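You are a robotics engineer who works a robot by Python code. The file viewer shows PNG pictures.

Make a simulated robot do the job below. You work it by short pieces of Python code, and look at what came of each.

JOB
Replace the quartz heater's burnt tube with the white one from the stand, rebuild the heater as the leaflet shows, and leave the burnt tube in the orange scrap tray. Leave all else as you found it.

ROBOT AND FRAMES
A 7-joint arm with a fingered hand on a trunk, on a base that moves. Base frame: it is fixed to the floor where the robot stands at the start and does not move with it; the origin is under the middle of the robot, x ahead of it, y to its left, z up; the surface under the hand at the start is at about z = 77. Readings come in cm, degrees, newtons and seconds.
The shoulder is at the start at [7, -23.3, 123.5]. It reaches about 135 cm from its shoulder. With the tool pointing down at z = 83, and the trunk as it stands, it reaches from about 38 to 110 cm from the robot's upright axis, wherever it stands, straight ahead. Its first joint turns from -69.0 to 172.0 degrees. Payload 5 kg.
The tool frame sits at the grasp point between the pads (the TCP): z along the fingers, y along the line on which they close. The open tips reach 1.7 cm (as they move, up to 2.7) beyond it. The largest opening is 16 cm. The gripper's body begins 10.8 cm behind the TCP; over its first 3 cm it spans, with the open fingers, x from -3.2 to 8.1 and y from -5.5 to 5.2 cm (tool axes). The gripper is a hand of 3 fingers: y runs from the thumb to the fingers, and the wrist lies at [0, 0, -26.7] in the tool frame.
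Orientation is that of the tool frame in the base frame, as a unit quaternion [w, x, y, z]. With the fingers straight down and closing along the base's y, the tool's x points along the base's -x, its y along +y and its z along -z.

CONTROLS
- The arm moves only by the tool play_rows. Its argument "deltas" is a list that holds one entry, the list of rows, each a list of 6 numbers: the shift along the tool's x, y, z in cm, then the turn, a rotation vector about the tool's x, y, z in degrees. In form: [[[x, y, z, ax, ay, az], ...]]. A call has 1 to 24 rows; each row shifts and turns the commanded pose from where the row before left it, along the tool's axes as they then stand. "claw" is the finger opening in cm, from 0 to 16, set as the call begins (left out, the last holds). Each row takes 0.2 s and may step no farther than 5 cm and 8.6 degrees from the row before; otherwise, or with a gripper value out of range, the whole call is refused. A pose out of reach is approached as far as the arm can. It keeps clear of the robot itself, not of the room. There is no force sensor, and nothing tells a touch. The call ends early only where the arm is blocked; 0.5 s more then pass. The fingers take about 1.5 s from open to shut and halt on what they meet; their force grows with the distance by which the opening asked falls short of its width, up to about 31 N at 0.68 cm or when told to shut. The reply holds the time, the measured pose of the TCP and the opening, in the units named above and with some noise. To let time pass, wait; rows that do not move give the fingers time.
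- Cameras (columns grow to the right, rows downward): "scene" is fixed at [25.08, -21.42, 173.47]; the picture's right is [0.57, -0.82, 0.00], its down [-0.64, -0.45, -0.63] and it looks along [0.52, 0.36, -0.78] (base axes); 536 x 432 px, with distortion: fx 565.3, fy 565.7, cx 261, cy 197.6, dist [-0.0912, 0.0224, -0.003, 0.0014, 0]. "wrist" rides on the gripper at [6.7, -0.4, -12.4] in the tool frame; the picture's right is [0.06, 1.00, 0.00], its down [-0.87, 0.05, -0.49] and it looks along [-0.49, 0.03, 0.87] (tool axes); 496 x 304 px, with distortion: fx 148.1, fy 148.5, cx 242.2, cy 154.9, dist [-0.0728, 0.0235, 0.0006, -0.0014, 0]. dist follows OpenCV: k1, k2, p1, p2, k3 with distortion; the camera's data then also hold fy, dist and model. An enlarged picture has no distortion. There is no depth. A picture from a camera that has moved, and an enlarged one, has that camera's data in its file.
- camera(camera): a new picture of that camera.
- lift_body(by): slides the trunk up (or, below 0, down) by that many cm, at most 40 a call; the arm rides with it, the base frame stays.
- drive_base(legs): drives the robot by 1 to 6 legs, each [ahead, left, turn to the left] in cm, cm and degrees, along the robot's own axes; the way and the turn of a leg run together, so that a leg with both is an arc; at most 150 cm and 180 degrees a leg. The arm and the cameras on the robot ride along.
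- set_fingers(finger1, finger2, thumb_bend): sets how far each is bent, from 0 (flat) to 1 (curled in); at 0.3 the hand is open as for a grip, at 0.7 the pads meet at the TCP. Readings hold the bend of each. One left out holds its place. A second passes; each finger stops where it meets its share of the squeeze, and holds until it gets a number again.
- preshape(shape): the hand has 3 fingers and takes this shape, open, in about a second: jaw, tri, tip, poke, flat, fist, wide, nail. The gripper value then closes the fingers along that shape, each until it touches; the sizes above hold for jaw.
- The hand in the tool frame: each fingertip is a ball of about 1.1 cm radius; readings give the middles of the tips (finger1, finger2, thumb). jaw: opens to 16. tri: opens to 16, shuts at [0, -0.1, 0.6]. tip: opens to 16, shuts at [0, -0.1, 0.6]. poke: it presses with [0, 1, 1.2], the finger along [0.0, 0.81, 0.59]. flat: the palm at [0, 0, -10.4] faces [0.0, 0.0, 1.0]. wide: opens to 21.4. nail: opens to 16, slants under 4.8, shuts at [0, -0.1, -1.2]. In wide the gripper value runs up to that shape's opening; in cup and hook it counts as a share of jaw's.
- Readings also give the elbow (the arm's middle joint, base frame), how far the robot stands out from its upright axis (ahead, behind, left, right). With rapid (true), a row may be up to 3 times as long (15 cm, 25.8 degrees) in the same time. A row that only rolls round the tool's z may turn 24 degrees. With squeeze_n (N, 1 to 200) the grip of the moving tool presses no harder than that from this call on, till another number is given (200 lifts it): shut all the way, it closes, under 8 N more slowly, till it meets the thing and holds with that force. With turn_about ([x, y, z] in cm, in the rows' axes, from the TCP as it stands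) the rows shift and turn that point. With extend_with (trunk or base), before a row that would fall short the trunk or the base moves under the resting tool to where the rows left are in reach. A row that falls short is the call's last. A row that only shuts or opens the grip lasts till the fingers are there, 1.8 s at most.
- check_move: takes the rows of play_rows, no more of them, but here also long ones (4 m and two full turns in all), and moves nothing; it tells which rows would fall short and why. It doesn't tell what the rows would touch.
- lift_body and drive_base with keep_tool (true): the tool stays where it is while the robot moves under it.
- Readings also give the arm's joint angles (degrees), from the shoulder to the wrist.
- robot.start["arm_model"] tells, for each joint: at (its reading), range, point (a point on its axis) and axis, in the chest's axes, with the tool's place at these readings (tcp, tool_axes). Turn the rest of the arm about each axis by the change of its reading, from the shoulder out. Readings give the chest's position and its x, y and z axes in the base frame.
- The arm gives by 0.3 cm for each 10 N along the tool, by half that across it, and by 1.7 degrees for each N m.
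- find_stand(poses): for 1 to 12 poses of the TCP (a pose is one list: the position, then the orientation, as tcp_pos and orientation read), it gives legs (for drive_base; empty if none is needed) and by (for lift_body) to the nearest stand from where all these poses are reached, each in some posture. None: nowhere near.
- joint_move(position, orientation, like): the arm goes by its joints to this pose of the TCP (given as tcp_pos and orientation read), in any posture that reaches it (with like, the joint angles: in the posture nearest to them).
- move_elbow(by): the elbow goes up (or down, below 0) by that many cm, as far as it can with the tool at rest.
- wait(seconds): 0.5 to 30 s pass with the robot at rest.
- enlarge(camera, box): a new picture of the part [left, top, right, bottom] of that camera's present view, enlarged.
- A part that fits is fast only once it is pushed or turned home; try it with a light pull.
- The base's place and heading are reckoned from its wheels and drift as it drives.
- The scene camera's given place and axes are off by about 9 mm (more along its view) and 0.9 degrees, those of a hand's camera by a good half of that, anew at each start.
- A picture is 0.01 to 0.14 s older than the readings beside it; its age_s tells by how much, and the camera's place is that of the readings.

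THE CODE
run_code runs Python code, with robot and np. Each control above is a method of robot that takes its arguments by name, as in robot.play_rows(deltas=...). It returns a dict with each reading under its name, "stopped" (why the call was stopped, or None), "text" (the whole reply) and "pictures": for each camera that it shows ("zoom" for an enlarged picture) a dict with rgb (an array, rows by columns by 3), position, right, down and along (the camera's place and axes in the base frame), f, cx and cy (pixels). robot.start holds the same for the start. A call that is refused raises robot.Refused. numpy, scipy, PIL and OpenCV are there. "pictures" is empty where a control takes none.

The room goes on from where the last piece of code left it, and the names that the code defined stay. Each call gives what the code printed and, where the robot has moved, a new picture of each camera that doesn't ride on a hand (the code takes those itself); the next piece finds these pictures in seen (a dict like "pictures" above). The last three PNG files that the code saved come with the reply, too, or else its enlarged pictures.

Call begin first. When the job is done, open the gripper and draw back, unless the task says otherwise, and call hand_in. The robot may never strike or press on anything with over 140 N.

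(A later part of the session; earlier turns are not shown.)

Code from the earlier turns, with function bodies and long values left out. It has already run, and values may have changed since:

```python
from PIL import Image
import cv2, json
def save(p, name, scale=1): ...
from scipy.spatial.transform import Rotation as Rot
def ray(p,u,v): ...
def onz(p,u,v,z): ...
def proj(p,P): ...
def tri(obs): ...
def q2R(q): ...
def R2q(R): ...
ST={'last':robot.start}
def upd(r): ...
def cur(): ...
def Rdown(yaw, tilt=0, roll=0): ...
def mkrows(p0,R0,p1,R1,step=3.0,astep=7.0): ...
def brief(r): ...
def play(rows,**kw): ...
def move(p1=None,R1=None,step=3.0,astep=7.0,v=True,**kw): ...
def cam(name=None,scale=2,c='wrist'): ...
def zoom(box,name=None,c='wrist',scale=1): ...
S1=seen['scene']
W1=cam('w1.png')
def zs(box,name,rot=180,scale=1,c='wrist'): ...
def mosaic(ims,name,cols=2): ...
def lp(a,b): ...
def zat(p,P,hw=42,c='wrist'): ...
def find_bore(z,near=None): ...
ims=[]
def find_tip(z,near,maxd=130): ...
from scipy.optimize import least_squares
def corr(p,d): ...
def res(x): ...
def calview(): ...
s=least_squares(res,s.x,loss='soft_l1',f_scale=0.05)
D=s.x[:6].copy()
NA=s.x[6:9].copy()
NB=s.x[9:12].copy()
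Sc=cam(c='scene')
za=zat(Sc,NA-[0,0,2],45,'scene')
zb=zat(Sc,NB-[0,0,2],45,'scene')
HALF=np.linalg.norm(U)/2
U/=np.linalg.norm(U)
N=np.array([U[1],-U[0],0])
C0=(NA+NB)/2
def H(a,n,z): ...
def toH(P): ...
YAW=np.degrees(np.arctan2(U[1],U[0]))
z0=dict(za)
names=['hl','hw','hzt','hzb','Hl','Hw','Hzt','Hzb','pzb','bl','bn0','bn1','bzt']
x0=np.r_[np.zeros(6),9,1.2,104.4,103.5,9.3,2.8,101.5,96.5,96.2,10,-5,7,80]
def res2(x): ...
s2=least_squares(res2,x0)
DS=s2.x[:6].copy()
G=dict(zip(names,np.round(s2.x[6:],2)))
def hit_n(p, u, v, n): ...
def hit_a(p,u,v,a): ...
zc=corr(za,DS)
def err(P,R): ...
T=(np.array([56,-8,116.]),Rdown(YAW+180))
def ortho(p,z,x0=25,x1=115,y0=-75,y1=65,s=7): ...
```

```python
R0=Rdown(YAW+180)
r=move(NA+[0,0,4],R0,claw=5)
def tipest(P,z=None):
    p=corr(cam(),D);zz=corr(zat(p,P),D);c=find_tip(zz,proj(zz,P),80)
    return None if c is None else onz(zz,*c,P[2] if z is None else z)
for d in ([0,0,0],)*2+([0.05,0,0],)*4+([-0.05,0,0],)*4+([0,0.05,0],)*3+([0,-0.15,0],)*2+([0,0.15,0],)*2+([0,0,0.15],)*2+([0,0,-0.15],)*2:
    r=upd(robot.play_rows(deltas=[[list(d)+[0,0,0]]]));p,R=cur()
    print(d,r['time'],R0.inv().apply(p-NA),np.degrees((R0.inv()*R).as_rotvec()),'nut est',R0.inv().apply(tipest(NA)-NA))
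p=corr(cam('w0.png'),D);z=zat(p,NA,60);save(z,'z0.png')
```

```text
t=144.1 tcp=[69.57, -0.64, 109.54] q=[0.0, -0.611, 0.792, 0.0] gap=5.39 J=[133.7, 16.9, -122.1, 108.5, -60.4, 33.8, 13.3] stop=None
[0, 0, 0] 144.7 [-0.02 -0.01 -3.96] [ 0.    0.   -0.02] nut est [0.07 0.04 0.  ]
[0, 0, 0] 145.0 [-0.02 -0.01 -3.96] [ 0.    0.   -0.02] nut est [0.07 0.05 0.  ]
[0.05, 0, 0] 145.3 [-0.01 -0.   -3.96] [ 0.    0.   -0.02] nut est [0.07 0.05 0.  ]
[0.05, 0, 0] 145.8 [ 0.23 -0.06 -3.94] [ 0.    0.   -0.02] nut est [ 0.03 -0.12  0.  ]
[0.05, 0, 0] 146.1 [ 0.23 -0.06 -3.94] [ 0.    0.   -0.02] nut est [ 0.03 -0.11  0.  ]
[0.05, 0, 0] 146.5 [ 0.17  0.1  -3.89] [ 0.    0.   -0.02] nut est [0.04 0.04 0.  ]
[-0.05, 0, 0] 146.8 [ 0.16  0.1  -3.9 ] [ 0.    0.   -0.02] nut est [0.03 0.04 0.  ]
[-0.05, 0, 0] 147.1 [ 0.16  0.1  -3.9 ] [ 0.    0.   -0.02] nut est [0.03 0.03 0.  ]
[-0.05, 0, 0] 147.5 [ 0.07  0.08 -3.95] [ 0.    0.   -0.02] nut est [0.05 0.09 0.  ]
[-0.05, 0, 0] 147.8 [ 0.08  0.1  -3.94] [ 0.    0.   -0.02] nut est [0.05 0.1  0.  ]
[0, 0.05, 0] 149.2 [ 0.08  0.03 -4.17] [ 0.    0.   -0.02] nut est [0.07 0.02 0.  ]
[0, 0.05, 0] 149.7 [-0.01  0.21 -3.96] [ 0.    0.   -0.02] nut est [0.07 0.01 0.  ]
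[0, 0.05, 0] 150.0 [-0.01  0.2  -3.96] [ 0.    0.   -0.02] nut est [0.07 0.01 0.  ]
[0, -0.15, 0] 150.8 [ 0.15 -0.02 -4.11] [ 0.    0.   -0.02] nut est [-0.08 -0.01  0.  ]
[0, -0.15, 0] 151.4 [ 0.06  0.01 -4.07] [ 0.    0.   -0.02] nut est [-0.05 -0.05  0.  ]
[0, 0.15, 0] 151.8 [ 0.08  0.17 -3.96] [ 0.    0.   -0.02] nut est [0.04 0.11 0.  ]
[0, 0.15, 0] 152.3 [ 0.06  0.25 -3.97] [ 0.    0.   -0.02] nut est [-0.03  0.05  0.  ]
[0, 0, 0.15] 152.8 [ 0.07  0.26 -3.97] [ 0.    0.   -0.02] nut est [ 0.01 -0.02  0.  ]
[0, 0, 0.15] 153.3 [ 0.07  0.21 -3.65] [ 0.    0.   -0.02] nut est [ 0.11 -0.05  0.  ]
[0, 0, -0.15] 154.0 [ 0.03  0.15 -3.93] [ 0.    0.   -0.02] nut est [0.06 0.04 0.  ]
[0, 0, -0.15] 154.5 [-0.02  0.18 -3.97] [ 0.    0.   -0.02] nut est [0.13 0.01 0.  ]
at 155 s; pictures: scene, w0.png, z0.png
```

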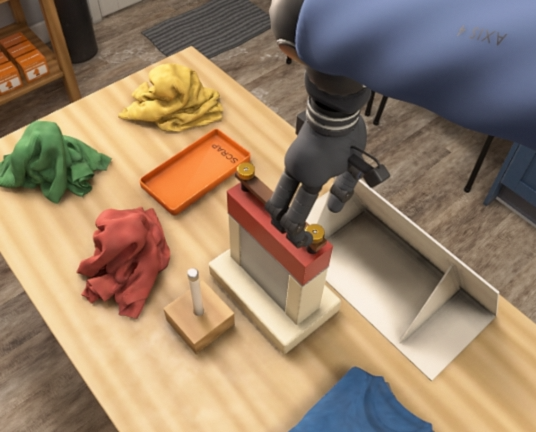

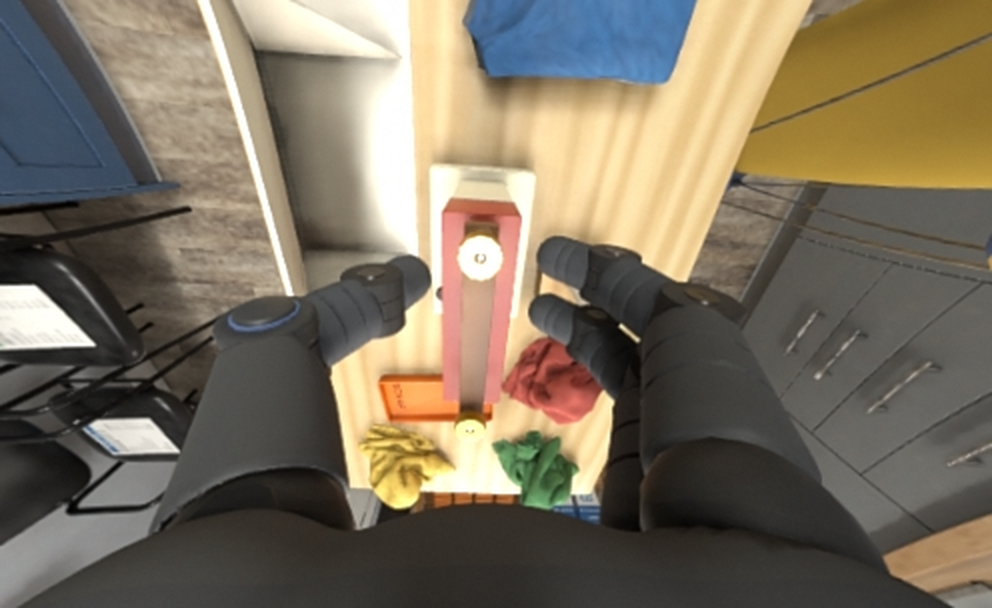

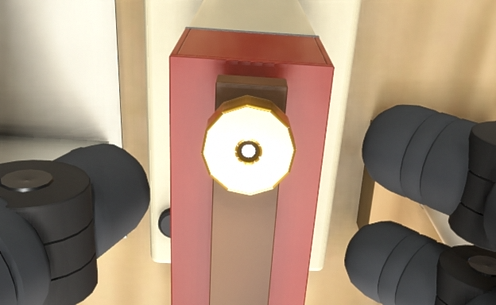

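```python
CMD={'p':NA+R0.apply([0.04,0.20,-4.0]),'R':R0}
def run(rows,gain=0.0,**kw):
    r=None
    for i in range(0,len(rows),24):
        ch=rows[i:i+24]
        r=upd(robot.play_rows(deltas=[ch],**kw))
        for w in ch:
            CMD['p']=CMD['p']+CMD['R'].apply(w[:3]);CMD['R']=CMD['R']*Rot.from_rotvec(np.radians(w[3:]))
        if r['stopped']:
            print('STOP',r['text']);CMD['p'],CMD['R']=cur();return r
    p,R=cur()
    if gain:
        if np.linalg.norm(p-CMD['p'])<0.5:
            CMD['p']=CMD['p']+gain*(p-CMD['p']);CMD['R']=Rot.from_rotvec(gain*(R*CMD['R'].inv()).as_rotvec())*CMD['R']
        else: print('LARGE DEV',p-CMD['p'],r['text'])
    return r
def dev():
    p,R=cur();return p-CMD['p'],np.degrees((R*CMD['R'].inv()).as_rotvec())
def st(tag=''):
    r=ST['last'];d=dev();print(tag,'t=%.0f'%r['time'],'tcp',np.array(r['tcp_pos']),'dev',d[0],d[1],'gap',r['finger_gap'],'J7',r['joint angles'][6],r['stopped'] or '')
def go(p1=None,R1=None,step=3.0,astep=7.0,v=True,gain=0.0,**kw):
    if p1 is None:p1=CMD['p']
    if R1 is None:R1=CMD['R']
    r=run(mkrows(CMD['p'],CMD['R'],p1,R1,step,astep),gain=gain,**kw)
    if v: st()
    return r
def free(p1=None,R1=None,**kw): return go(p1,R1,gain=0.15,**kw)
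def path(poses,**kw):
    rows=[];p,R=CMD['p'],CMD['R']
    for p1,R1 in poses:
        rows.append([float(v) for v in list(R.inv().apply(np.array(p1)-p))+list(np.degrees((R.inv()*R1).as_rotvec()))]);p,R=np.array(p1),R1
    return run(rows,**kw)
def grip(c,sq=None,n=1):
    kw={} if sq is None else {'squeeze_n':sq}
    r=run([[0]*6]*n,claw=c,**kw);print('grip',c,'gap',r['finger_gap'],'tips',r['fingertips'],'dev',dev()[0]);return r
def circ(tips):
    T=np.array(tips)[:,:2];A=2*(T[1:]-T[0]);b=(T[1:]**2).sum(1)-(T[0]**2).sum();c=np.linalg.solve(A,b);return c,np.linalg.norm(T[0]-c)-1.1
def at(P,R,off): return np.array(P)-R.apply(off)   # TCP so that tool point off sits at P
def look(P,name='m0.png',hw=50,hs=45):
    p=corr(cam(),D);z=corr(zat(p,P,hw),D);sc=corr(cam(c='scene'),DS);zs_=corr(zat(sc,P,hs,'scene'),DS)
    if name: mosaic([z['rgb'],zs_['rgb']],name)
    return z,zs_
R1=Rdown(YAW+90)
free(at([NA[0],NA[1],109],R1,[0,0.25,0]),R1,claw=5)
go(at([NA[0],NA[1],105.9],R1,[0,0.25,0]),R1,step=1)
print(R1.inv().apply(tipest(NA)-cur()[0]))
look(NA,'m0.png')
r=grip(0,10);print(circ(r['fingertips']))
z,zs_=look(NA,'m1.png')
```

```text
t=158 tcp [ 69.37  -0.89 108.86] dev [-0.09  0.01 -0.12] [ 0.02  0.19 -0.08] gap 4.96 J7 100.8 
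 t=159 tcp [ 69.41  -0.71 105.99] dev [-0.06  0.2   0.09] [ 0.23 -0.03  0.13] gap 5.02 J7 101.4 
[-0.1   0.01  0.38]
grip 0 gap 0.89 tips [[1.52, 1.65, 0.75], [-1.53, 1.87, 0.69], [0.03, -1.87, 0.58]] dev [-0.07 -0.    0.14]
(array([-0.11,  0.27]), np.float64(1.0405598676174677))
at 161 s; pictures: scene, m0.png, m1.png
```

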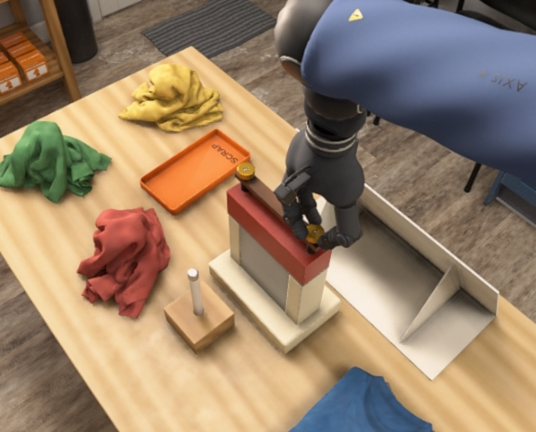

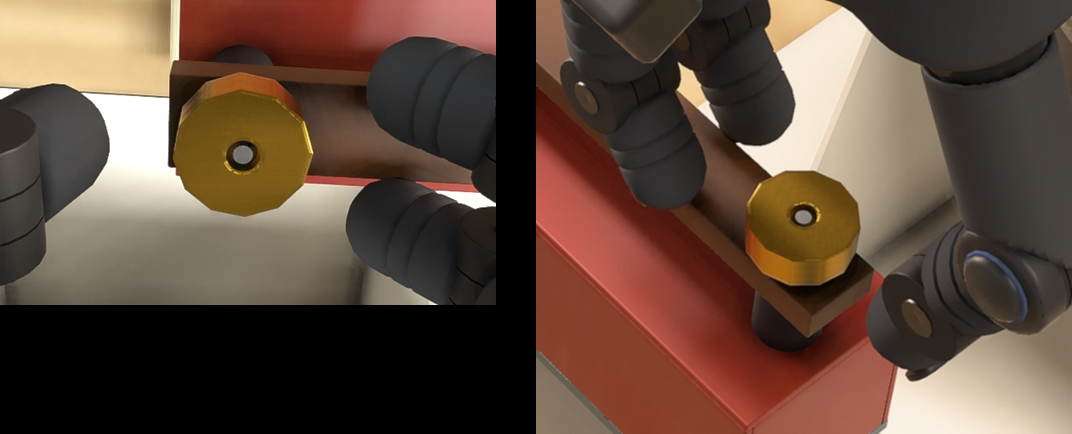

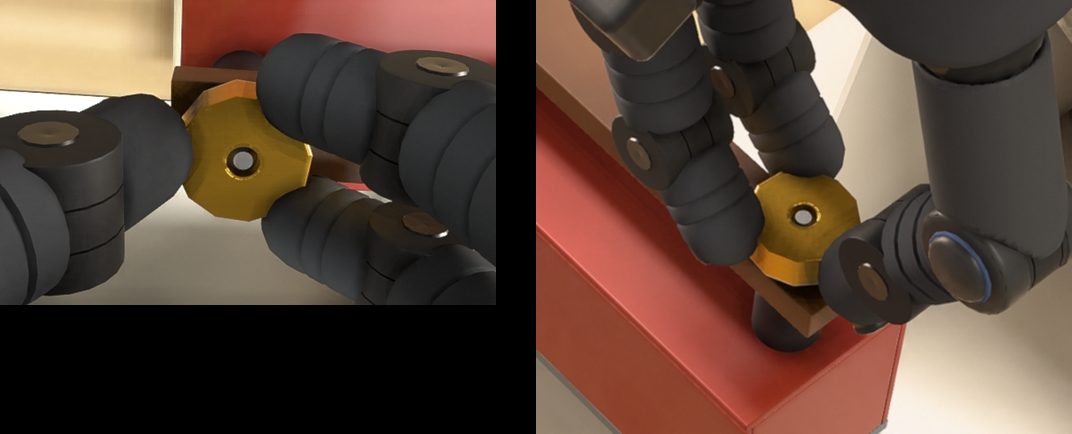

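```python
def draw(z,curves,scale=2):
    im=cv2.resize(z['rgb'],None,fx=scale,fy=scale,interpolation=cv2.INTER_CUBIC)
    for cv,col in curves:
        uv=np.atleast_2d(proj(z,cv));uv=(uv+0.5)*scale-0.5
        if len(uv)==1: cv2.drawMarker(im,tuple(int(round(a)) for a in uv[0]),col,cv2.MARKER_CROSS,10,1)
        else: cv2.polylines(im,[np.round(uv*16).astype('int32')],False,col,1,cv2.LINE_AA,4)
    return im
def ring(P,r,ax=(0,0,1)):
    ax=np.array(ax,float);ax/=np.linalg.norm(ax);a=np.cross(ax,[1,0.1,0]);a/=np.linalg.norm(a);b=np.cross(ax,a);t=np.linspace(0,2*np.pi,49)
    return np.array(P)+r*(np.outer(np.cos(t),a)+np.outer(np.sin(t),b))
def tipsW():
    p,R=cur();return p+R.apply(np.array(ST['last']['fingertips']))
ims=[]
for zz in (z,zs_):
    cs=[(ring(t,1.1,t-zz['position']),(0,255,0)) for t in tipsW()]+[(t,(0,255,0)) for t in tipsW()]+[(ring(NA,1.4),(255,0,255)),(ring(NA-[0,0,1.05],1.4),(0,255,255))]
    ims.append(draw(zz,cs))
mosaic(ims,'m0.png',1)
```

```text
at 161 s; pictures: m0.png
```

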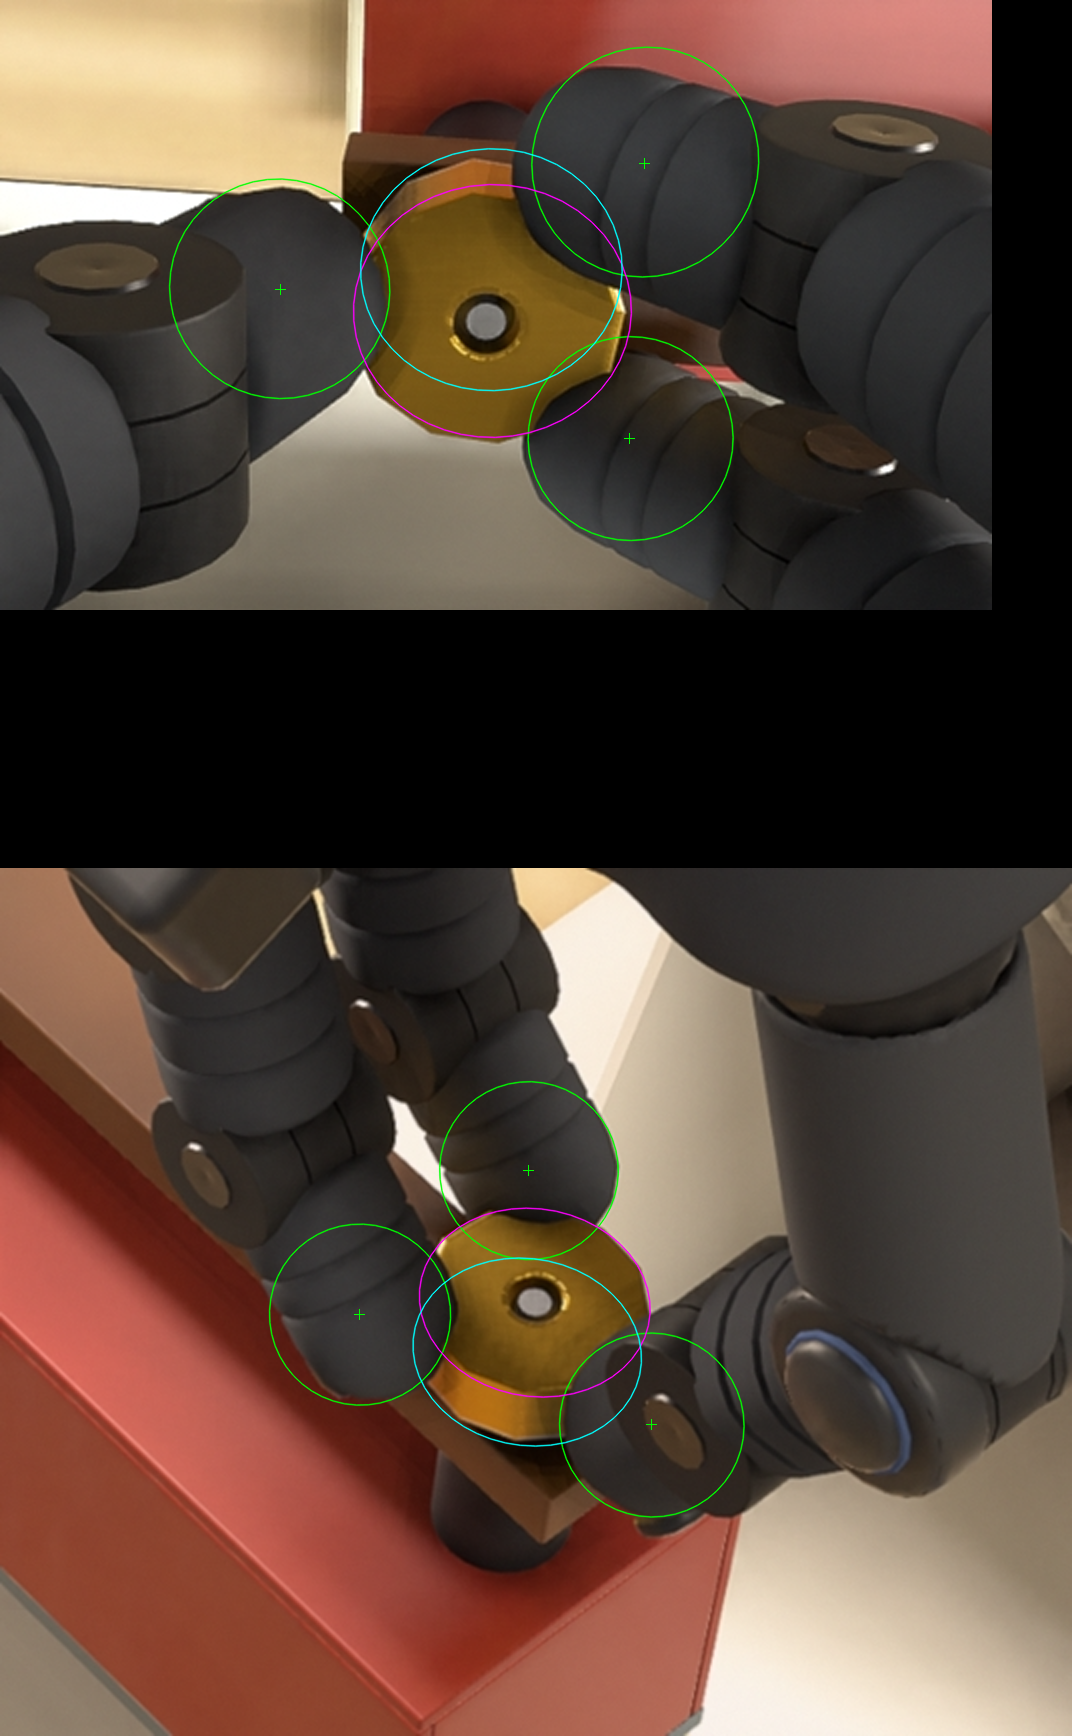

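```python
def twist(deg,off=(0,0.2,0),rise=0.0,astep=15,**kw):
    # deg>0: anticlockwise seen from above; turn about the vertical through tool point off
    n=int(np.ceil(abs(deg)/astep));c=CMD['p']+CMD['R'].apply(off);R=CMD['R'];poses=[]
    for i in range(1,n+1):
        Ri=Rot.from_euler('z',deg*i/n,degrees=True)*R
        poses.append((c+[0,0,rise*i/n]-Ri.apply(off),Ri))
    return path(poses,**kw)
grip(0,20)
try:
    r=twist(105,astep=8)
except robot.Refused as e: print(e)
st();print(r['fingertips'])
z,zs_=look(NA,'m1.png')
```

```text
grip 0 gap 0.82 tips [[1.5, 1.29, 0.63], [-1.48, 1.31, 0.42], [0.03, -1.49, 0.39]] dev [-0.14 -0.13  0.04]
 t=165 tcp [ 70.08  -0.53 106.26] dev [0.36 0.18 0.36] [ 0.08 -0.24  0.05] gap 0.82 J7 -0.7 
[[1.49, 1.98, 0.72], [-1.56, -0.09, 0.08], [0.02, -1.24, 0.2]]
at 165 s; pictures: scene, m1.png
```

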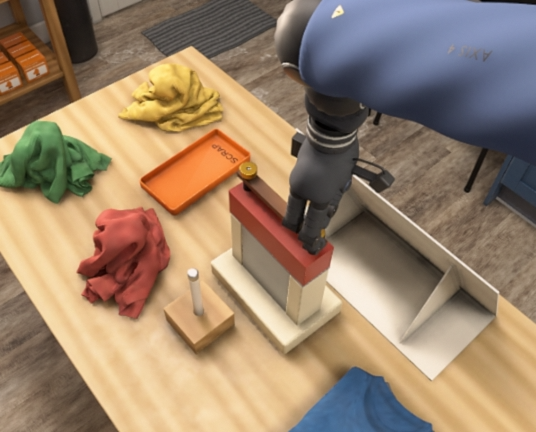

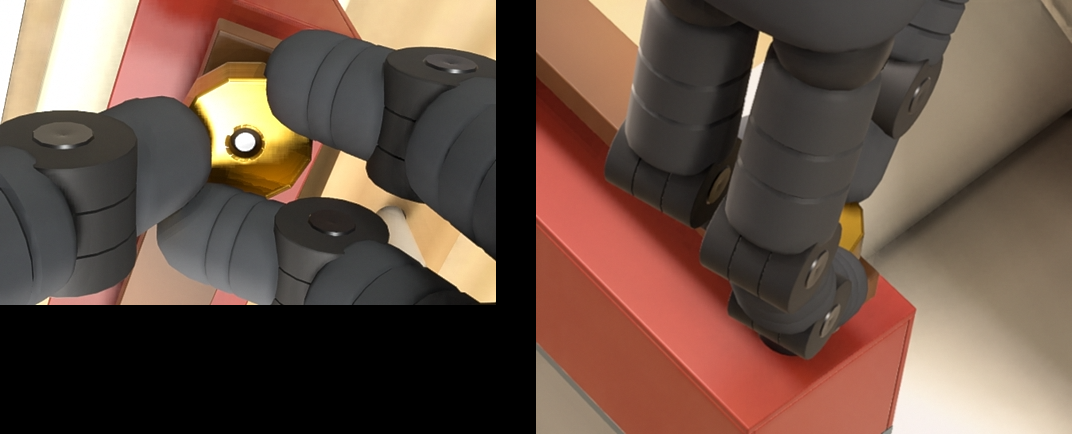

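```python
grip(5)
free(CMD['p']+[0,0,3])
free([70,3,112],Rdown(YAW+180),claw=8)
sc=corr(cam(c='scene'),DS)
free([66,-8,114],Rdown(YAW+180))
def scene_tips(name=None):
    sc=corr(cam(c='scene'),DS);out=[];ims=[]
    for P in (NA,NB):
        zz=corr(zat(sc,P-[0,0,2],45,'scene'),DS);c=find_tip(zz,proj(zz,P),80);ims.append(zz['rgb'])
        out.append(None if c is None else onz(zz,*c,P[2]))
    if name: mosaic(ims,name)
    return out
free([62,-18,114],Rdown(YAW+180))
print(scene_tips('m0.png'),NA,NB)
```

```text
grip 5 gap 5.08 tips [[1.5, 3.59, 0.76], [-1.44, 3.9, 0.75], [-0.02, -3.71, 0.42]] dev [0.01 0.17 0.04]
 t=168 tcp [ 69.71  -0.77 108.77] dev [-0.01 -0.05 -0.11] [-0.07 -0.07  0.04] gap 4.92 J7 -1.0 
 t=170 tcp [ 70.04   3.12 112.02] dev [0.03 0.1  0.02] [-0.   -0.    0.08] gap 7.93 J7 13.6 
 t=171 tcp [ 66.02  -8.09 113.91] dev [ 0.02 -0.08 -0.08] [ 0.27 -0.04  0.15] gap 7.93 J7 10.4 
 t=173 tcp [ 62.03 -18.1  114.07] dev [ 0.03 -0.09  0.06] [-0.21 -0.04  0.15] gap 7.93 J7 5.3 
[array([ 69.51,  -0.84, 105.61]), array([ 73.86,  14.11, 105.61])] [ 69.54  -0.66 105.61] [ 73.49  14.38 105.61]
at 173 s; pictures: scene, m0.png
```

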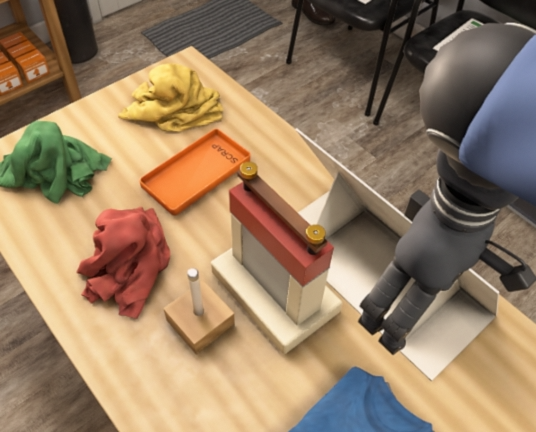

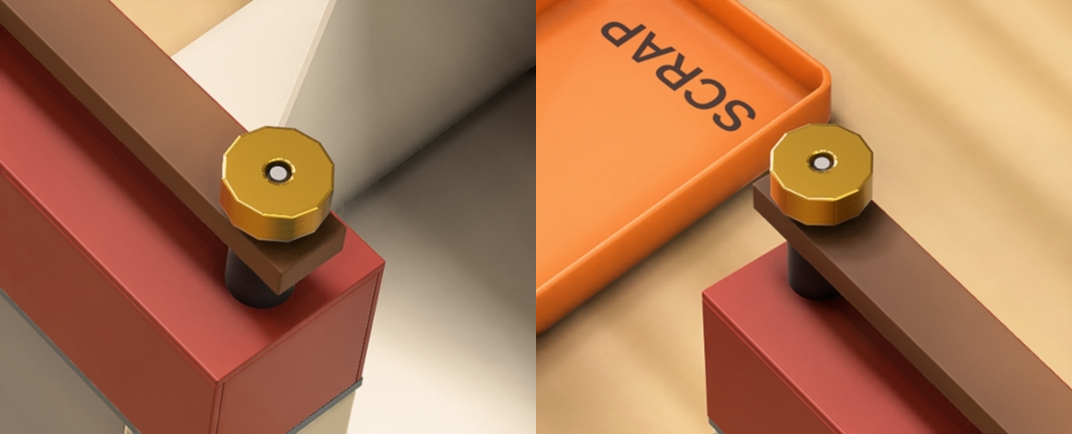

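```python
def setframe(a,b):
    global NA,NB,U,N,C0,YAW,HALF
    NA=np.array(a,float);NB=np.array(b,float)
    U=(NB-NA);U[2]=0;HALF=np.linalg.norm(U)/2;U/=np.linalg.norm(U);N=np.array([U[1],-U[0],0]);C0=(NA+NB)/2;C0[2]=0
    YAW=np.degrees(np.arctan2(U[1],U[0]));print('frame',C0,YAW,HALF)
setframe(*scene_tips())
R1=Rdown(YAW+180)
free(at([NA[0],NA[1],110],R1,[0,0.25,0]),R1,claw=4.5)
go(at([NA[0],NA[1],105.5],R1,[0,0.25,0]),R1,step=1)
e=tipest(NA);print(e,R1.inv().apply(e-cur()[0]))
ims=[]
for c in (3.2,2.6,2.2,1.8,1.4):
    r=grip(c,10,n=3);r=upd(robot.wait(seconds=0.5));print('   ',r['finger_gap'],r['fingertips'],r['bend'],circ(r['fingertips']))
    z,zs_=look(NA,None);ims.append(z['rgb'])
ims.append(zs_['rgb'][60:365,:496])
mosaic(ims,'m0.png')
```

```text
frame [71.68  6.64  0.  ] 73.78091837957206 7.78382366825881
 t=176 tcp [ 69.8   -0.73 110.13] dev [0.04 0.15 0.11] [-0.19  0.1   0.1 ] gap 4.56 J7 14.1 
 t=178 tcp [ 69.75  -0.97 105.59] dev [ 0.   -0.06  0.09] [-0.23  0.11  0.12] gap 4.56 J7 15.4 
[ 69.48  -0.89 105.61] [-0.    0.28 -0.02]
grip 3.2 gap 2.99 tips [[1.58, 2.7, 0.71], [-1.49, 2.7, 0.71], [-0.01, -2.82, 0.46]] dev [ 0.   -0.05  0.09]
    3.06 [[1.58, 2.7, 0.71], [-1.49, 2.7, 0.71], [-0.01, -2.82, 0.46]] [0.62, 0.62, 0.62] (array([0.04, 0.15]), np.float64(1.873660849734525))
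grip 2.6 gap 2.57 tips [[1.45, 2.31, 0.62], [-1.48, 2.23, 0.63], [0.01, -2.44, 0.52]] dev [ 0.   -0.05  0.08]
    2.6 [[1.45, 2.31, 0.62], [-1.48, 2.23, 0.63], [0.01, -2.44, 0.52]] [0.64, 0.64, 0.64] (array([0.04, 0.14]), np.float64(1.4834604158745708))
grip 2.2 gap 2.19 tips [[1.51, 1.86, 0.49], [-1.52, 1.88, 0.53], [-0.02, -1.96, 0.37]] dev [ 0.07 -0.08  0.19]
    2.1 [[1.54, 2.17, 0.61], [-1.46, 2.11, 0.57], [0.02, -2.18, 0.5]] [0.65, 0.65, 0.65] (array([0.08, 0.24]), np.float64(1.320993351496662))
grip 1.8 gap 1.78 tips [[1.53, 1.55, 0.51], [-1.51, 1.91, 0.57], [0.07, -1.77, 0.38]] dev [ 0.04 -0.18  0.42]
    1.86 [[1.53, 1.55, 0.51], [-1.5, 2.03, 0.58], [0.04, -1.97, 0.4]] [0.68, 0.65, 0.65] (array([-0.23,  0.22]), np.float64(1.108147355014105))
grip 1.4 gap 1.74 tips [[1.53, 1.29, 0.53], [-1.59, 1.83, 0.65], [0.02, -1.71, 0.28]] dev [ 0.07 -0.27  0.4 ]
    1.74 [[1.48, 1.26, 0.44], [-1.59, 1.83, 0.65], [0.02, -1.71, 0.28]] [0.7, 0.66, 0.66] (array([-0.29,  0.29]), np.float64(0.9194172896274728))
at 187 s; pictures: scene, m0.png
```

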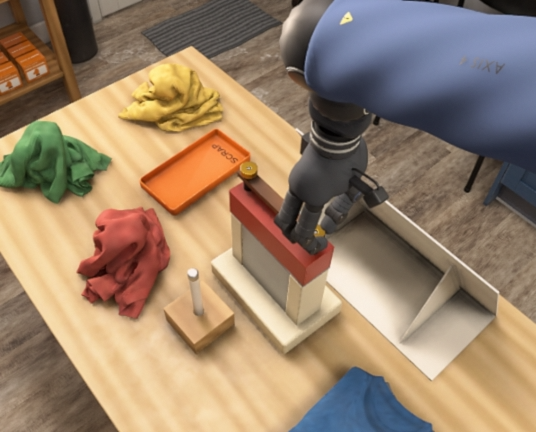

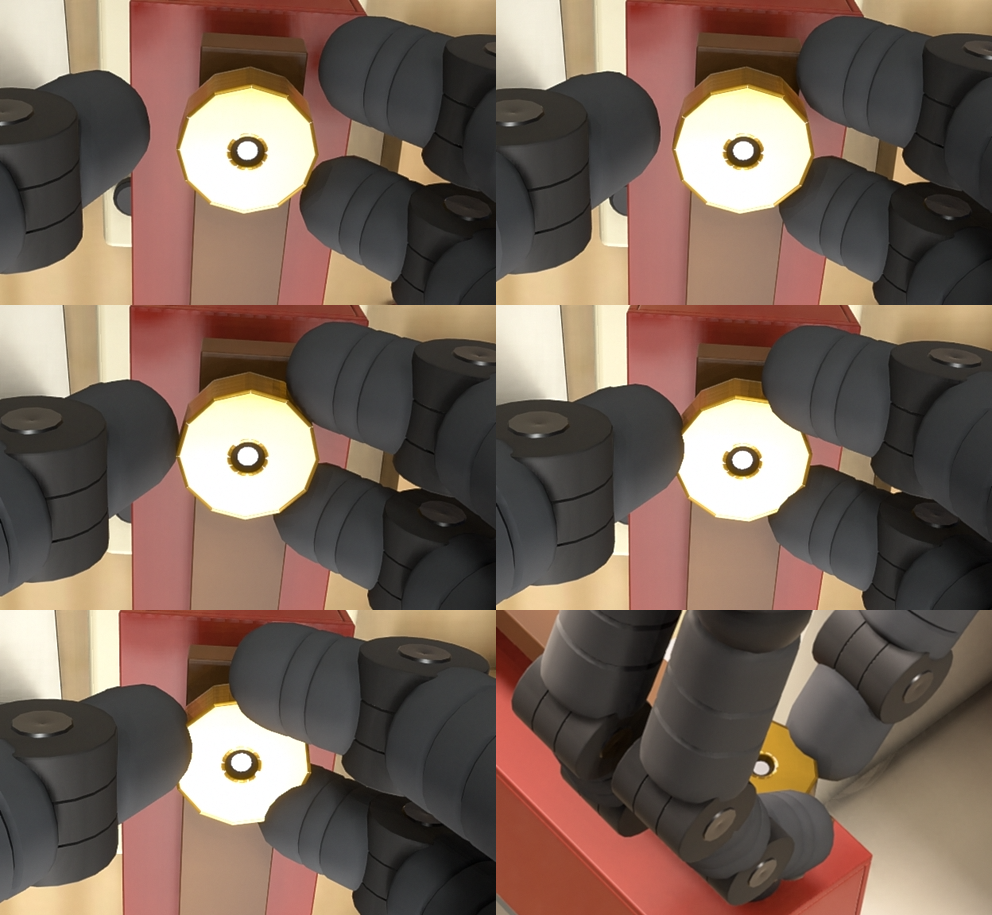

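```python
grip(4.5)
free(CMD['p']+[0,0,4])
# touch the hood's top beside the handle (fingers at n=+-2.6 would be on the edge), so use the handle's flat top instead
R1=Rdown(YAW+90)
free(H(0,0,108),R1,claw=1.0)
R1=Rdown(YAW+180)
free(H(0,0,107),R1,claw=0.0)
print(ST['last']['fingertips'])
for zt in (106.4,106.1,105.9,105.7,105.5,105.3):
    go(H(0,0,zt),v=False);r=ST['last'];print(zt,r['tcp_pos'][2],dev()[0],r['fingertips'])
    if dev()[0][2]>0.28: break
look(H(0,0,104.5),'m0.png')
free(H(0,0,108))
```

```text
grip 4.5 gap 4.36 tips [[1.44, 3.28, 0.58], [-1.54, 3.29, 0.62], [0.0, -3.38, 0.5]] dev [0.05 0.04 0.06]
 t=189 tcp [ 69.59  -0.84 109.63] dev [-0.14  0.06  0.11] [-0.19  0.1   0.1 ] gap 4.36 J7 14.4 
 t=193 tcp [ 71.88   6.66 108.04] dev [0.17 0.02 0.03] [-0.08  0.11 -0.09] gap 0.98 J7 102.6 
 t=196 tcp [ 71.74   6.7  106.98] dev [ 0.05  0.05 -0.02] [-0.35 -0.02  0.1 ] gap 0.03 J7 17.1 
[[1.43, 0.54, 0.53], [-1.47, 0.47, 0.55], [-0.01, -0.67, 0.29]]
106.4 106.22 [ 0.06 -0.01 -0.18] [[1.43, 0.54, 0.53], [-1.47, 0.47, 0.55], [-0.01, -0.67, 0.29]]
106.1 105.99 [ 0.17  0.04 -0.11] [[1.43, 0.54, 0.53], [-1.47, 0.47, 0.55], [-0.01, -0.67, 0.29]]
105.9 105.86 [ 0.04 -0.02 -0.04] [[1.55, 0.16, 0.45], [-1.43, 0.15, 0.36], [0.09, -0.12, 0.07]]
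105.7 105.94 [ 0.04 -0.03  0.24] [[1.53, 0.32, 0.53], [-1.61, 0.24, 0.52], [-0.06, -0.42, 0.36]]
105.5 105.68 [ 0.12 -0.06  0.18] [[1.54, 0.44, 0.42], [-1.39, 0.46, 0.45], [-0.06, -0.42, 0.36]]
105.3 105.66 [ 0.08 -0.04  0.36] [[1.54, 0.29, 0.47], [-1.51, 0.28, 0.49], [-0.06, -0.42, 0.36]]
 t=203 tcp [ 71.7    6.54 107.8 ] dev [ 0.01 -0.08 -0.17] [-0.08  0.02 -0.05] gap 0.03 J7 17.0
at 203 s; pictures: scene, m0.png
```

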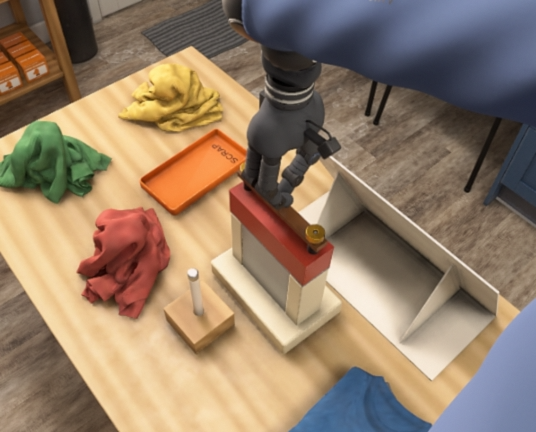

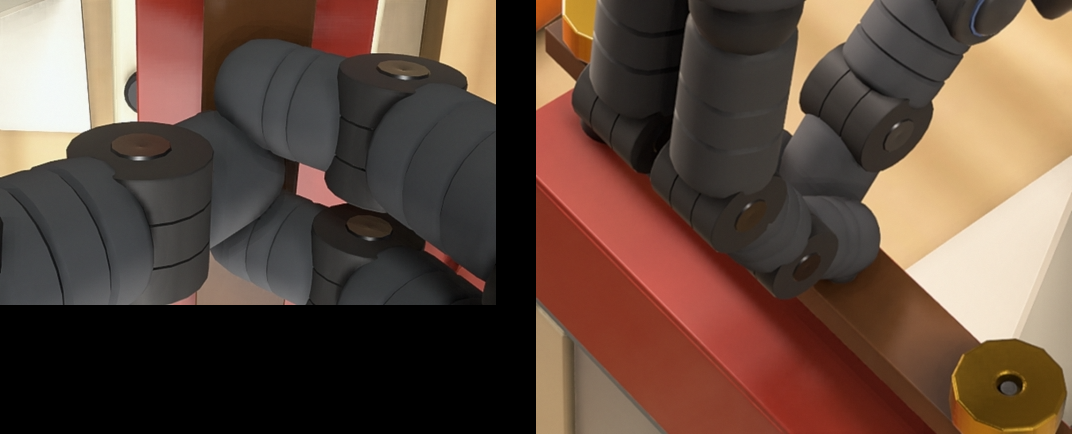

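```python
R1=Rdown(YAW+180)
free(H(0,0,110),R1,claw=5)
free(at([NA[0],NA[1],110],R1,[0,0.25,0]),R1)
z,zs_=look(NA,None,hw=30,hs=25)
free([62,-18,114],Rdown(YAW+180))
sc=corr(cam(c='scene'),DS)
za2=corr(zat(sc,NA-[0,0,1],25,'scene'),DS);zb2=corr(zat(sc,NB-[0,0,1],25,'scene'),DS)
mosaic([draw(zz,[(ring(P,1.33),(255,0,255)),(ring(P-[0,0,1.05],1.33),(0,255,255)),(P,(255,0,0))],1) for zz,P in ((za2,NA),(zb2,NB),(z,NA))],'m0.png')
```

```text
t=206 tcp [ 71.6    6.67 109.94] dev [-0.07  0.03 -0.05] [-0.14  0.02 -0.03] gap 4.73 J7 16.2 
 t=207 tcp [ 69.84  -0.96 109.93] dev [ 0.08 -0.05 -0.06] [-0.14  0.02  0.1 ] gap 4.97 J7 14.6 
 t=209 tcp [ 62.   -17.95 113.92] dev [ 0.    0.04 -0.07] [ 0.04 -0.21  0.04] gap 4.94 J7 7.0
at 209 s; pictures: scene, m0.png
```

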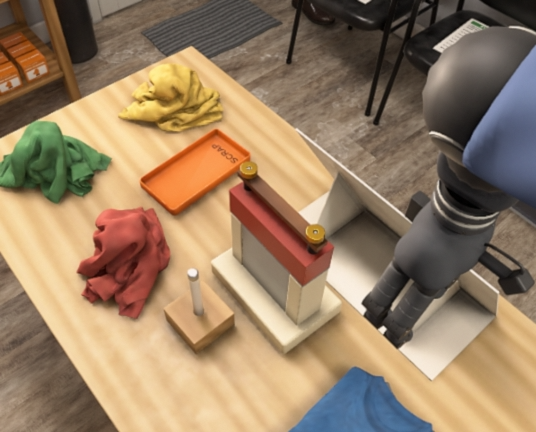

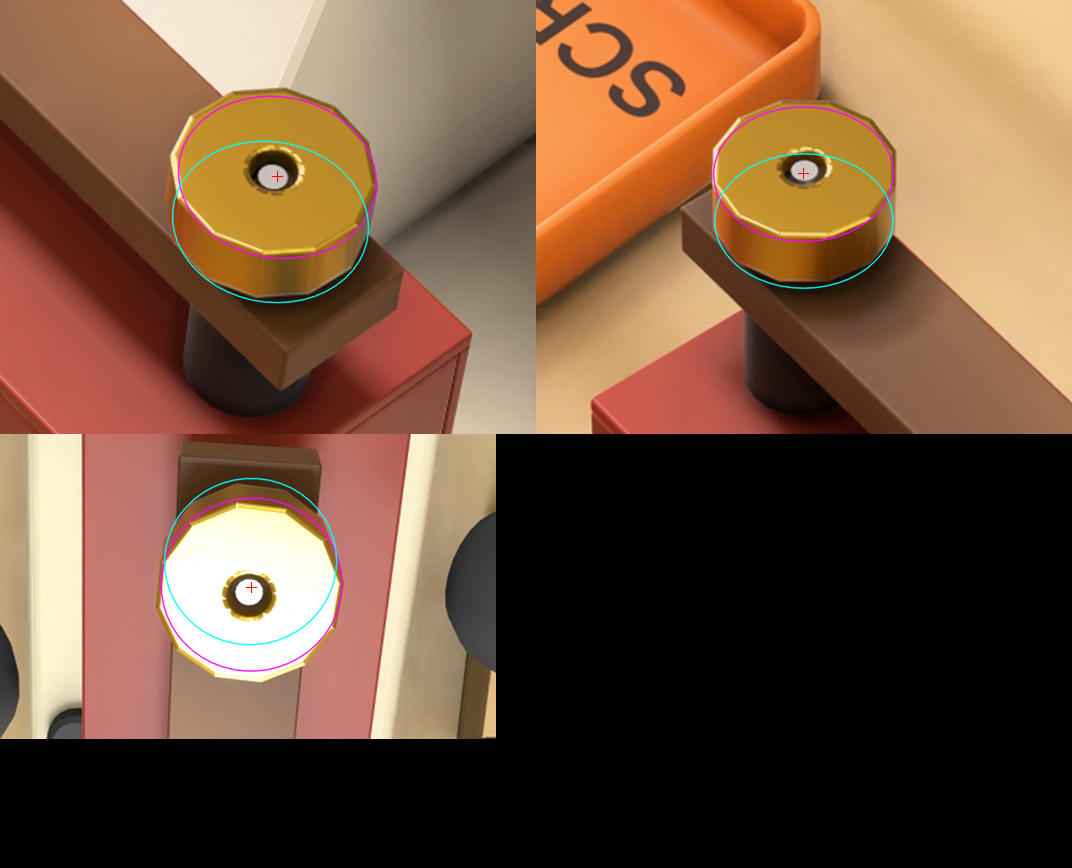

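```python
def fing(f1,f2=None,th=None):
    f2=f1 if f2 is None else f2; th=f1 if th is None else th
    r=upd(robot.set_fingers(finger1=f1,finger2=f2,thumb_bend=th));print('fing',r['bend'],r['fingertips'],'gap',r['finger_gap'],'dev',dev()[0],circ(r['fingertips']));return r
R1=Rdown(120)
OFF=np.array([0,0.25,0])
free([66,-8,113],Rdown(190),squeeze_n=12)
free(at([NA[0],NA[1],109],R1,OFF),R1,claw=3.5)
go(at([NA[0],NA[1],106.0],R1,OFF),R1,step=1)
e=tipest(NA);print(e,R1.inv().apply(e-cur()[0]))
fing(0.65);fing(0.665)
ims=[look(NA,None)[0]['rgb']]
for i in range(3):
    r=twist(65,OFF,rise=0.05,astep=8);st();print(r['fingertips']);ims.append(look(NA,None)[0]['rgb'])
mosaic(ims,'m0.png')
```

```text
t=211 tcp [ 66.16  -7.92 112.93] dev [ 0.14  0.07 -0.06] [ 0.07  0.3  -0.3 ] gap 4.94 J7 74.8 
 t=214 tcp [ 69.39  -1.05 109.06] dev [ 0.08 -0.08  0.05] [ 0.08 -0.05 -0.  ] gap 3.43 J7 146.3 
 t=215 tcp [ 69.3   -1.09 105.95] dev [ 0.01 -0.13 -0.05] [ 0.24 -0.27  0.25] gap 3.45 J7 147.1 
[ 69.45  -0.89 105.61] [0.1  0.23 0.34]
fing [0.65, 0.65, 0.65] [[1.49, 1.9, 0.63], [-1.47, 2.14, 0.73], [-0.02, -2.3, 0.51]] gap 3.08 dev [ 0.02  0.05 -0.07] (array([-0.14,  0.12]), np.float64(1.3193516147938738))
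fing [0.65, 0.66, 0.66] [[1.47, 1.93, 0.67], [-1.55, 1.89, 0.71], [-0.01, -2.22, 0.5]] gap 2.95 dev [-0.02  0.   -0.04] (array([-0.02,  0.12]), np.float64(1.2411612306410649))
 t=221 tcp [ 69.6   -1.02 106.05] dev [0.07 0.07 0.  ] [ 0.23 -0.1   0.04] gap 2.98 J7 83.9 
[[1.46, 2.12, 0.67], [-1.55, 1.89, 0.71], [0.04, -2.15, 0.46]]
 t=224 tcp [ 69.9   -0.91 106.1 ] dev [0.16 0.01 0.  ] [-0.19 -0.13 -0.11] gap 2.65 J7 21.3 
[[1.49, 2.0, 0.64], [-1.53, 1.89, 0.48], [0.06, -2.02, 0.52]]
 t=226 tcp [ 69.79  -0.62 106.21] dev [0.1  0.04 0.06] [-0.04 -0.11  0.08] gap 2.73 J7 -44.3 
[[1.5, 1.9, 0.59], [-1.5, 1.85, 0.7], [0.06, -2.02, 0.52]]
at 226 s; pictures: scene, m0.png
```

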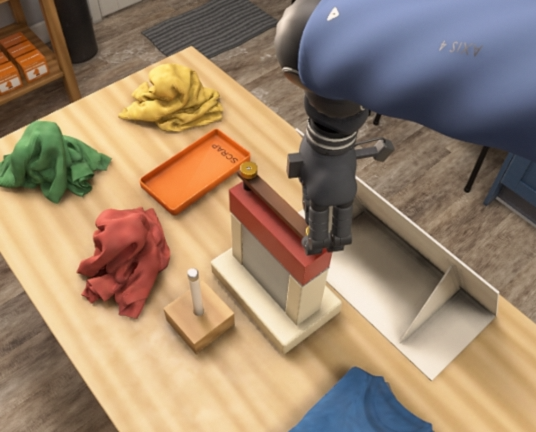

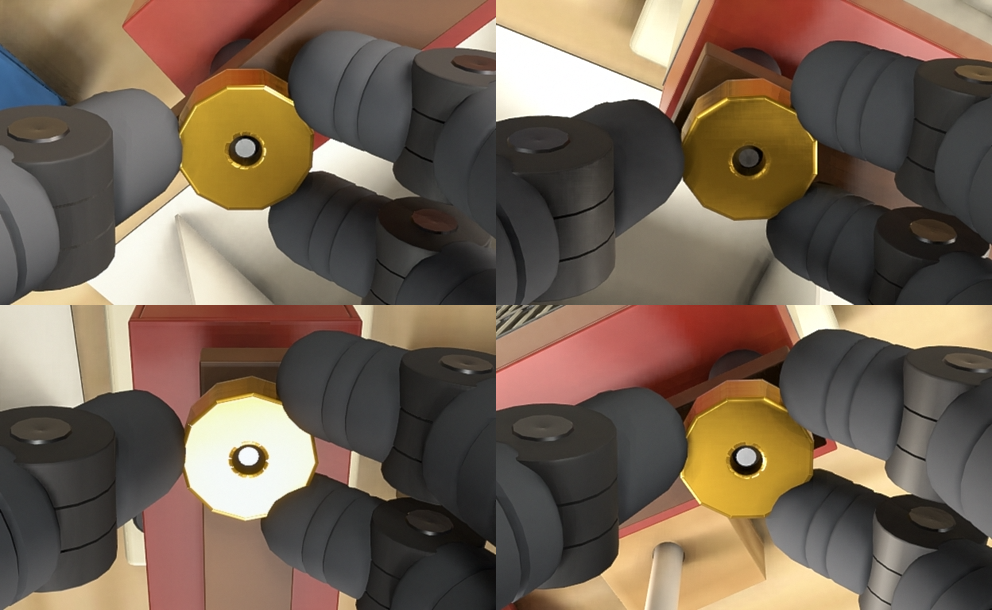

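```python
def rect(z,P,half=2.0,s=60,R=None):
    # top view of the horizontal plane through P; axes: heater frame (right=a, up=-n) or tool frame
    t=np.arange(-half,half,1/s);X,Y=np.meshgrid(t,t)
    if R is None: ex,ey=U,N
    else: ex,ey=R.apply([0,1,0]),R.apply([-1,0,0])
    Q=np.array(P)+X[...,None]*ex+Y[...,None]*ey
    uv=proj(z,Q.reshape(-1,3)).reshape(X.shape+(2,)).astype('float32')
    return cv2.remap(z['rgb'],uv[...,0],uv[...,1],cv2.INTER_CUBIC)
def wz(P,hw=42):
    p=corr(cam(),D);return corr(zat(p,P,hw),D)
fing(0.68)
ims=[rect(wz(NA),NA+[0,0,0.2],R=CMD['R'])]
for i in range(7):
    r=twist(10,OFF,rise=0.01,astep=5);st();print(r['fingertips']);ims.append(rect(wz(NA),NA+[0,0,0.2],R=CMD['R']))
mosaic(ims,'m0.png',4)
```

```text
fing [0.66, 0.66, 0.68] [[1.45, 1.7, 0.85], [-1.48, 1.69, 0.79], [0.04, -1.95, 0.72]] gap 2.49 dev [0.02 0.17 0.22] (array([-0.01,  0.17]), np.float64(1.017159304548216))
 t=228 tcp [ 69.64  -0.56 106.08] dev [-0.01  0.07 -0.08] [ 0.22 -0.07 -0.02] gap 2.19 J7 -53.7 
[[1.49, 1.62, 0.75], [-1.55, 1.49, 0.72], [0.02, -1.78, 0.51]]
 t=228 tcp [ 69.64  -0.51 106.13] dev [ 0.03  0.1  -0.04] [ 0.14  0.09 -0.07] gap 2.18 J7 -63.2 
[[1.5, 1.66, 0.61], [-1.46, 1.42, 0.54], [-0.01, -1.7, 0.5]]
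 t=229 tcp [ 69.55  -0.55 106.06] dev [-0.02  0.04 -0.12] [ 0.11 -0.01 -0.06] gap 2.0 J7 -73.9 
[[1.54, 1.2, 0.59], [-1.46, 1.42, 0.54], [0.06, -1.87, 0.57]]
 t=230 tcp [ 69.46  -0.4  106.1 ] dev [-0.07  0.19 -0.09] [-0.12 -0.11  0.3 ] gap 2.16 J7 -83.6 
[[1.51, 1.74, 0.64], [-1.46, 1.42, 0.54], [0.02, -1.59, 0.48]]
 t=231 tcp [ 69.44  -0.43 106.11] dev [-0.05  0.16 -0.09] [-0.11 -0.12  0.16] gap 2.16 J7 -93.1 
[[1.51, 1.74, 0.64], [-1.46, 1.42, 0.54], [0.02, -1.59, 0.48]]
 t=232 tcp [ 69.46  -0.41 106.09] dev [ 0.02  0.18 -0.12] [-0.13  0.1   0.17] gap 2.1 J7 -103.8 
[[1.51, 1.74, 0.64], [-1.46, 1.42, 0.54], [0.02, -1.59, 0.48]]
 t=232 tcp [ 69.41  -0.44 106.1 ] dev [ 0.01  0.17 -0.12] [0.11 0.02 0.07] gap 2.1 J7 -113.2 
[[1.51, 1.74, 0.64], [-1.46, 1.42, 0.54], [0.02, -1.59, 0.48]]
at 232 s; pictures: scene, m0.png
```

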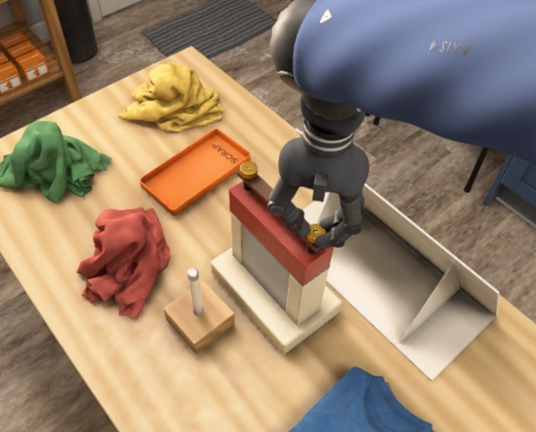

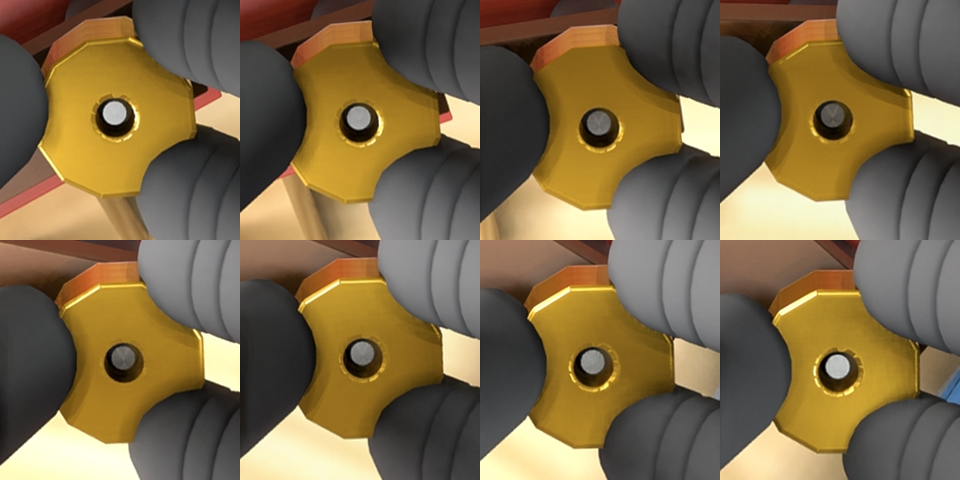

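```python
import datetime
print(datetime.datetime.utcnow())
def yaw_now():
    x=CMD['R'].apply([1,0,0]);y=np.degrees(np.arctan2(x[1],x[0]));ref=268-ST['last']['joint angles'][6]
    return y+360*round((ref-y)/360)
def spin_to(y,P,off,**kw):
    # free turn to absolute yaw, about the vertical through off
    d=y-yaw_now()
    return twist(d,off,astep=8,**kw)
OFF=np.array([0,0.2,0])
def spin_free(y):
    d=y-yaw_now();n=int(np.ceil(abs(d)/23))
    if n: run([[0,0,0,0,0,-d/n]]*n)
def open_f(b=0.60): return upd(robot.set_fingers(finger1=b,finger2=b,thumb_bend=b))
open_f();go(CMD['p']+[0,0,0.6],v=False)
spin_free(108);free(at([NA[0],NA[1],106.15],Rdown(108),OFF),Rdown(108))
fing(0.68)
ims=[rect(wz(NA),NA+[0,0,0.2],R=CMD['R'])]
for i in range(3):
    r=twist(105,OFF,rise=0.04,astep=8);st();print(r['fingertips']);ims.append(rect(wz(NA),NA+[0,0,0.2],R=CMD['R']))
open_f()
mosaic(ims,'m0.png',4)
def nutview(P,name='m1.png'):
    sc=corr(cam(c='scene'),DS);zz=corr(zat(sc,P,30,'scene'),DS);z=wz(P,30)
    mosaic([draw(q,[(ring(P,1.38),(255,0,255)),(ring(P+[0,0,0.5],1.38),(0,255,255)),(P,(255,0,0))],1) for q in (zz,z)],name)
nutview(NA)
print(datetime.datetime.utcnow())
```

```text
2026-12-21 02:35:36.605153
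 t=239 tcp [ 69.53  -1.05 106.14] dev [ 0.18 -0.13 -0.01] [ 0.1  -0.19  0.06] gap 4.91 J7 157.6 
fing [0.65, 0.67, 0.68] [[1.47, 1.89, 0.76], [-1.51, 1.65, 0.68], [0.04, -1.89, 0.68]] gap 2.66 dev [-0.09 -0.04 -0.04] (array([0.1 , 0.25]), np.float64(1.0376978286875471))
 t=243 tcp [ 69.62  -0.94 106.15] dev [-0.03  0.09 -0.04] [-0.03 -0.03  0.23] gap 2.28 J7 54.7 
[[1.48, 1.6, 0.73], [-1.43, 1.43, 0.67], [0.0, -1.79, 0.54]]
 t=246 tcp [ 69.66  -0.51 106.13] dev [-0.01  0.2  -0.1 ] [ 0.12 -0.42 -0.21] gap 1.97 J7 -46.5 
[[1.51, 1.43, 0.56], [-1.48, 1.58, 0.64], [0.09, -1.71, 0.49]]
 t=250 tcp [ 69.37  -0.54 106.21] dev [ 0.01  0.23 -0.06] [-0.   -0.38  0.17] gap 1.73 J7 -150.5 
[[1.46, 0.96, 0.51], [-1.49, 1.44, 0.51], [0.02, -1.81, 0.5]]
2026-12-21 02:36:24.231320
at 251 s; pictures: scene, m0.png, m1.png
```

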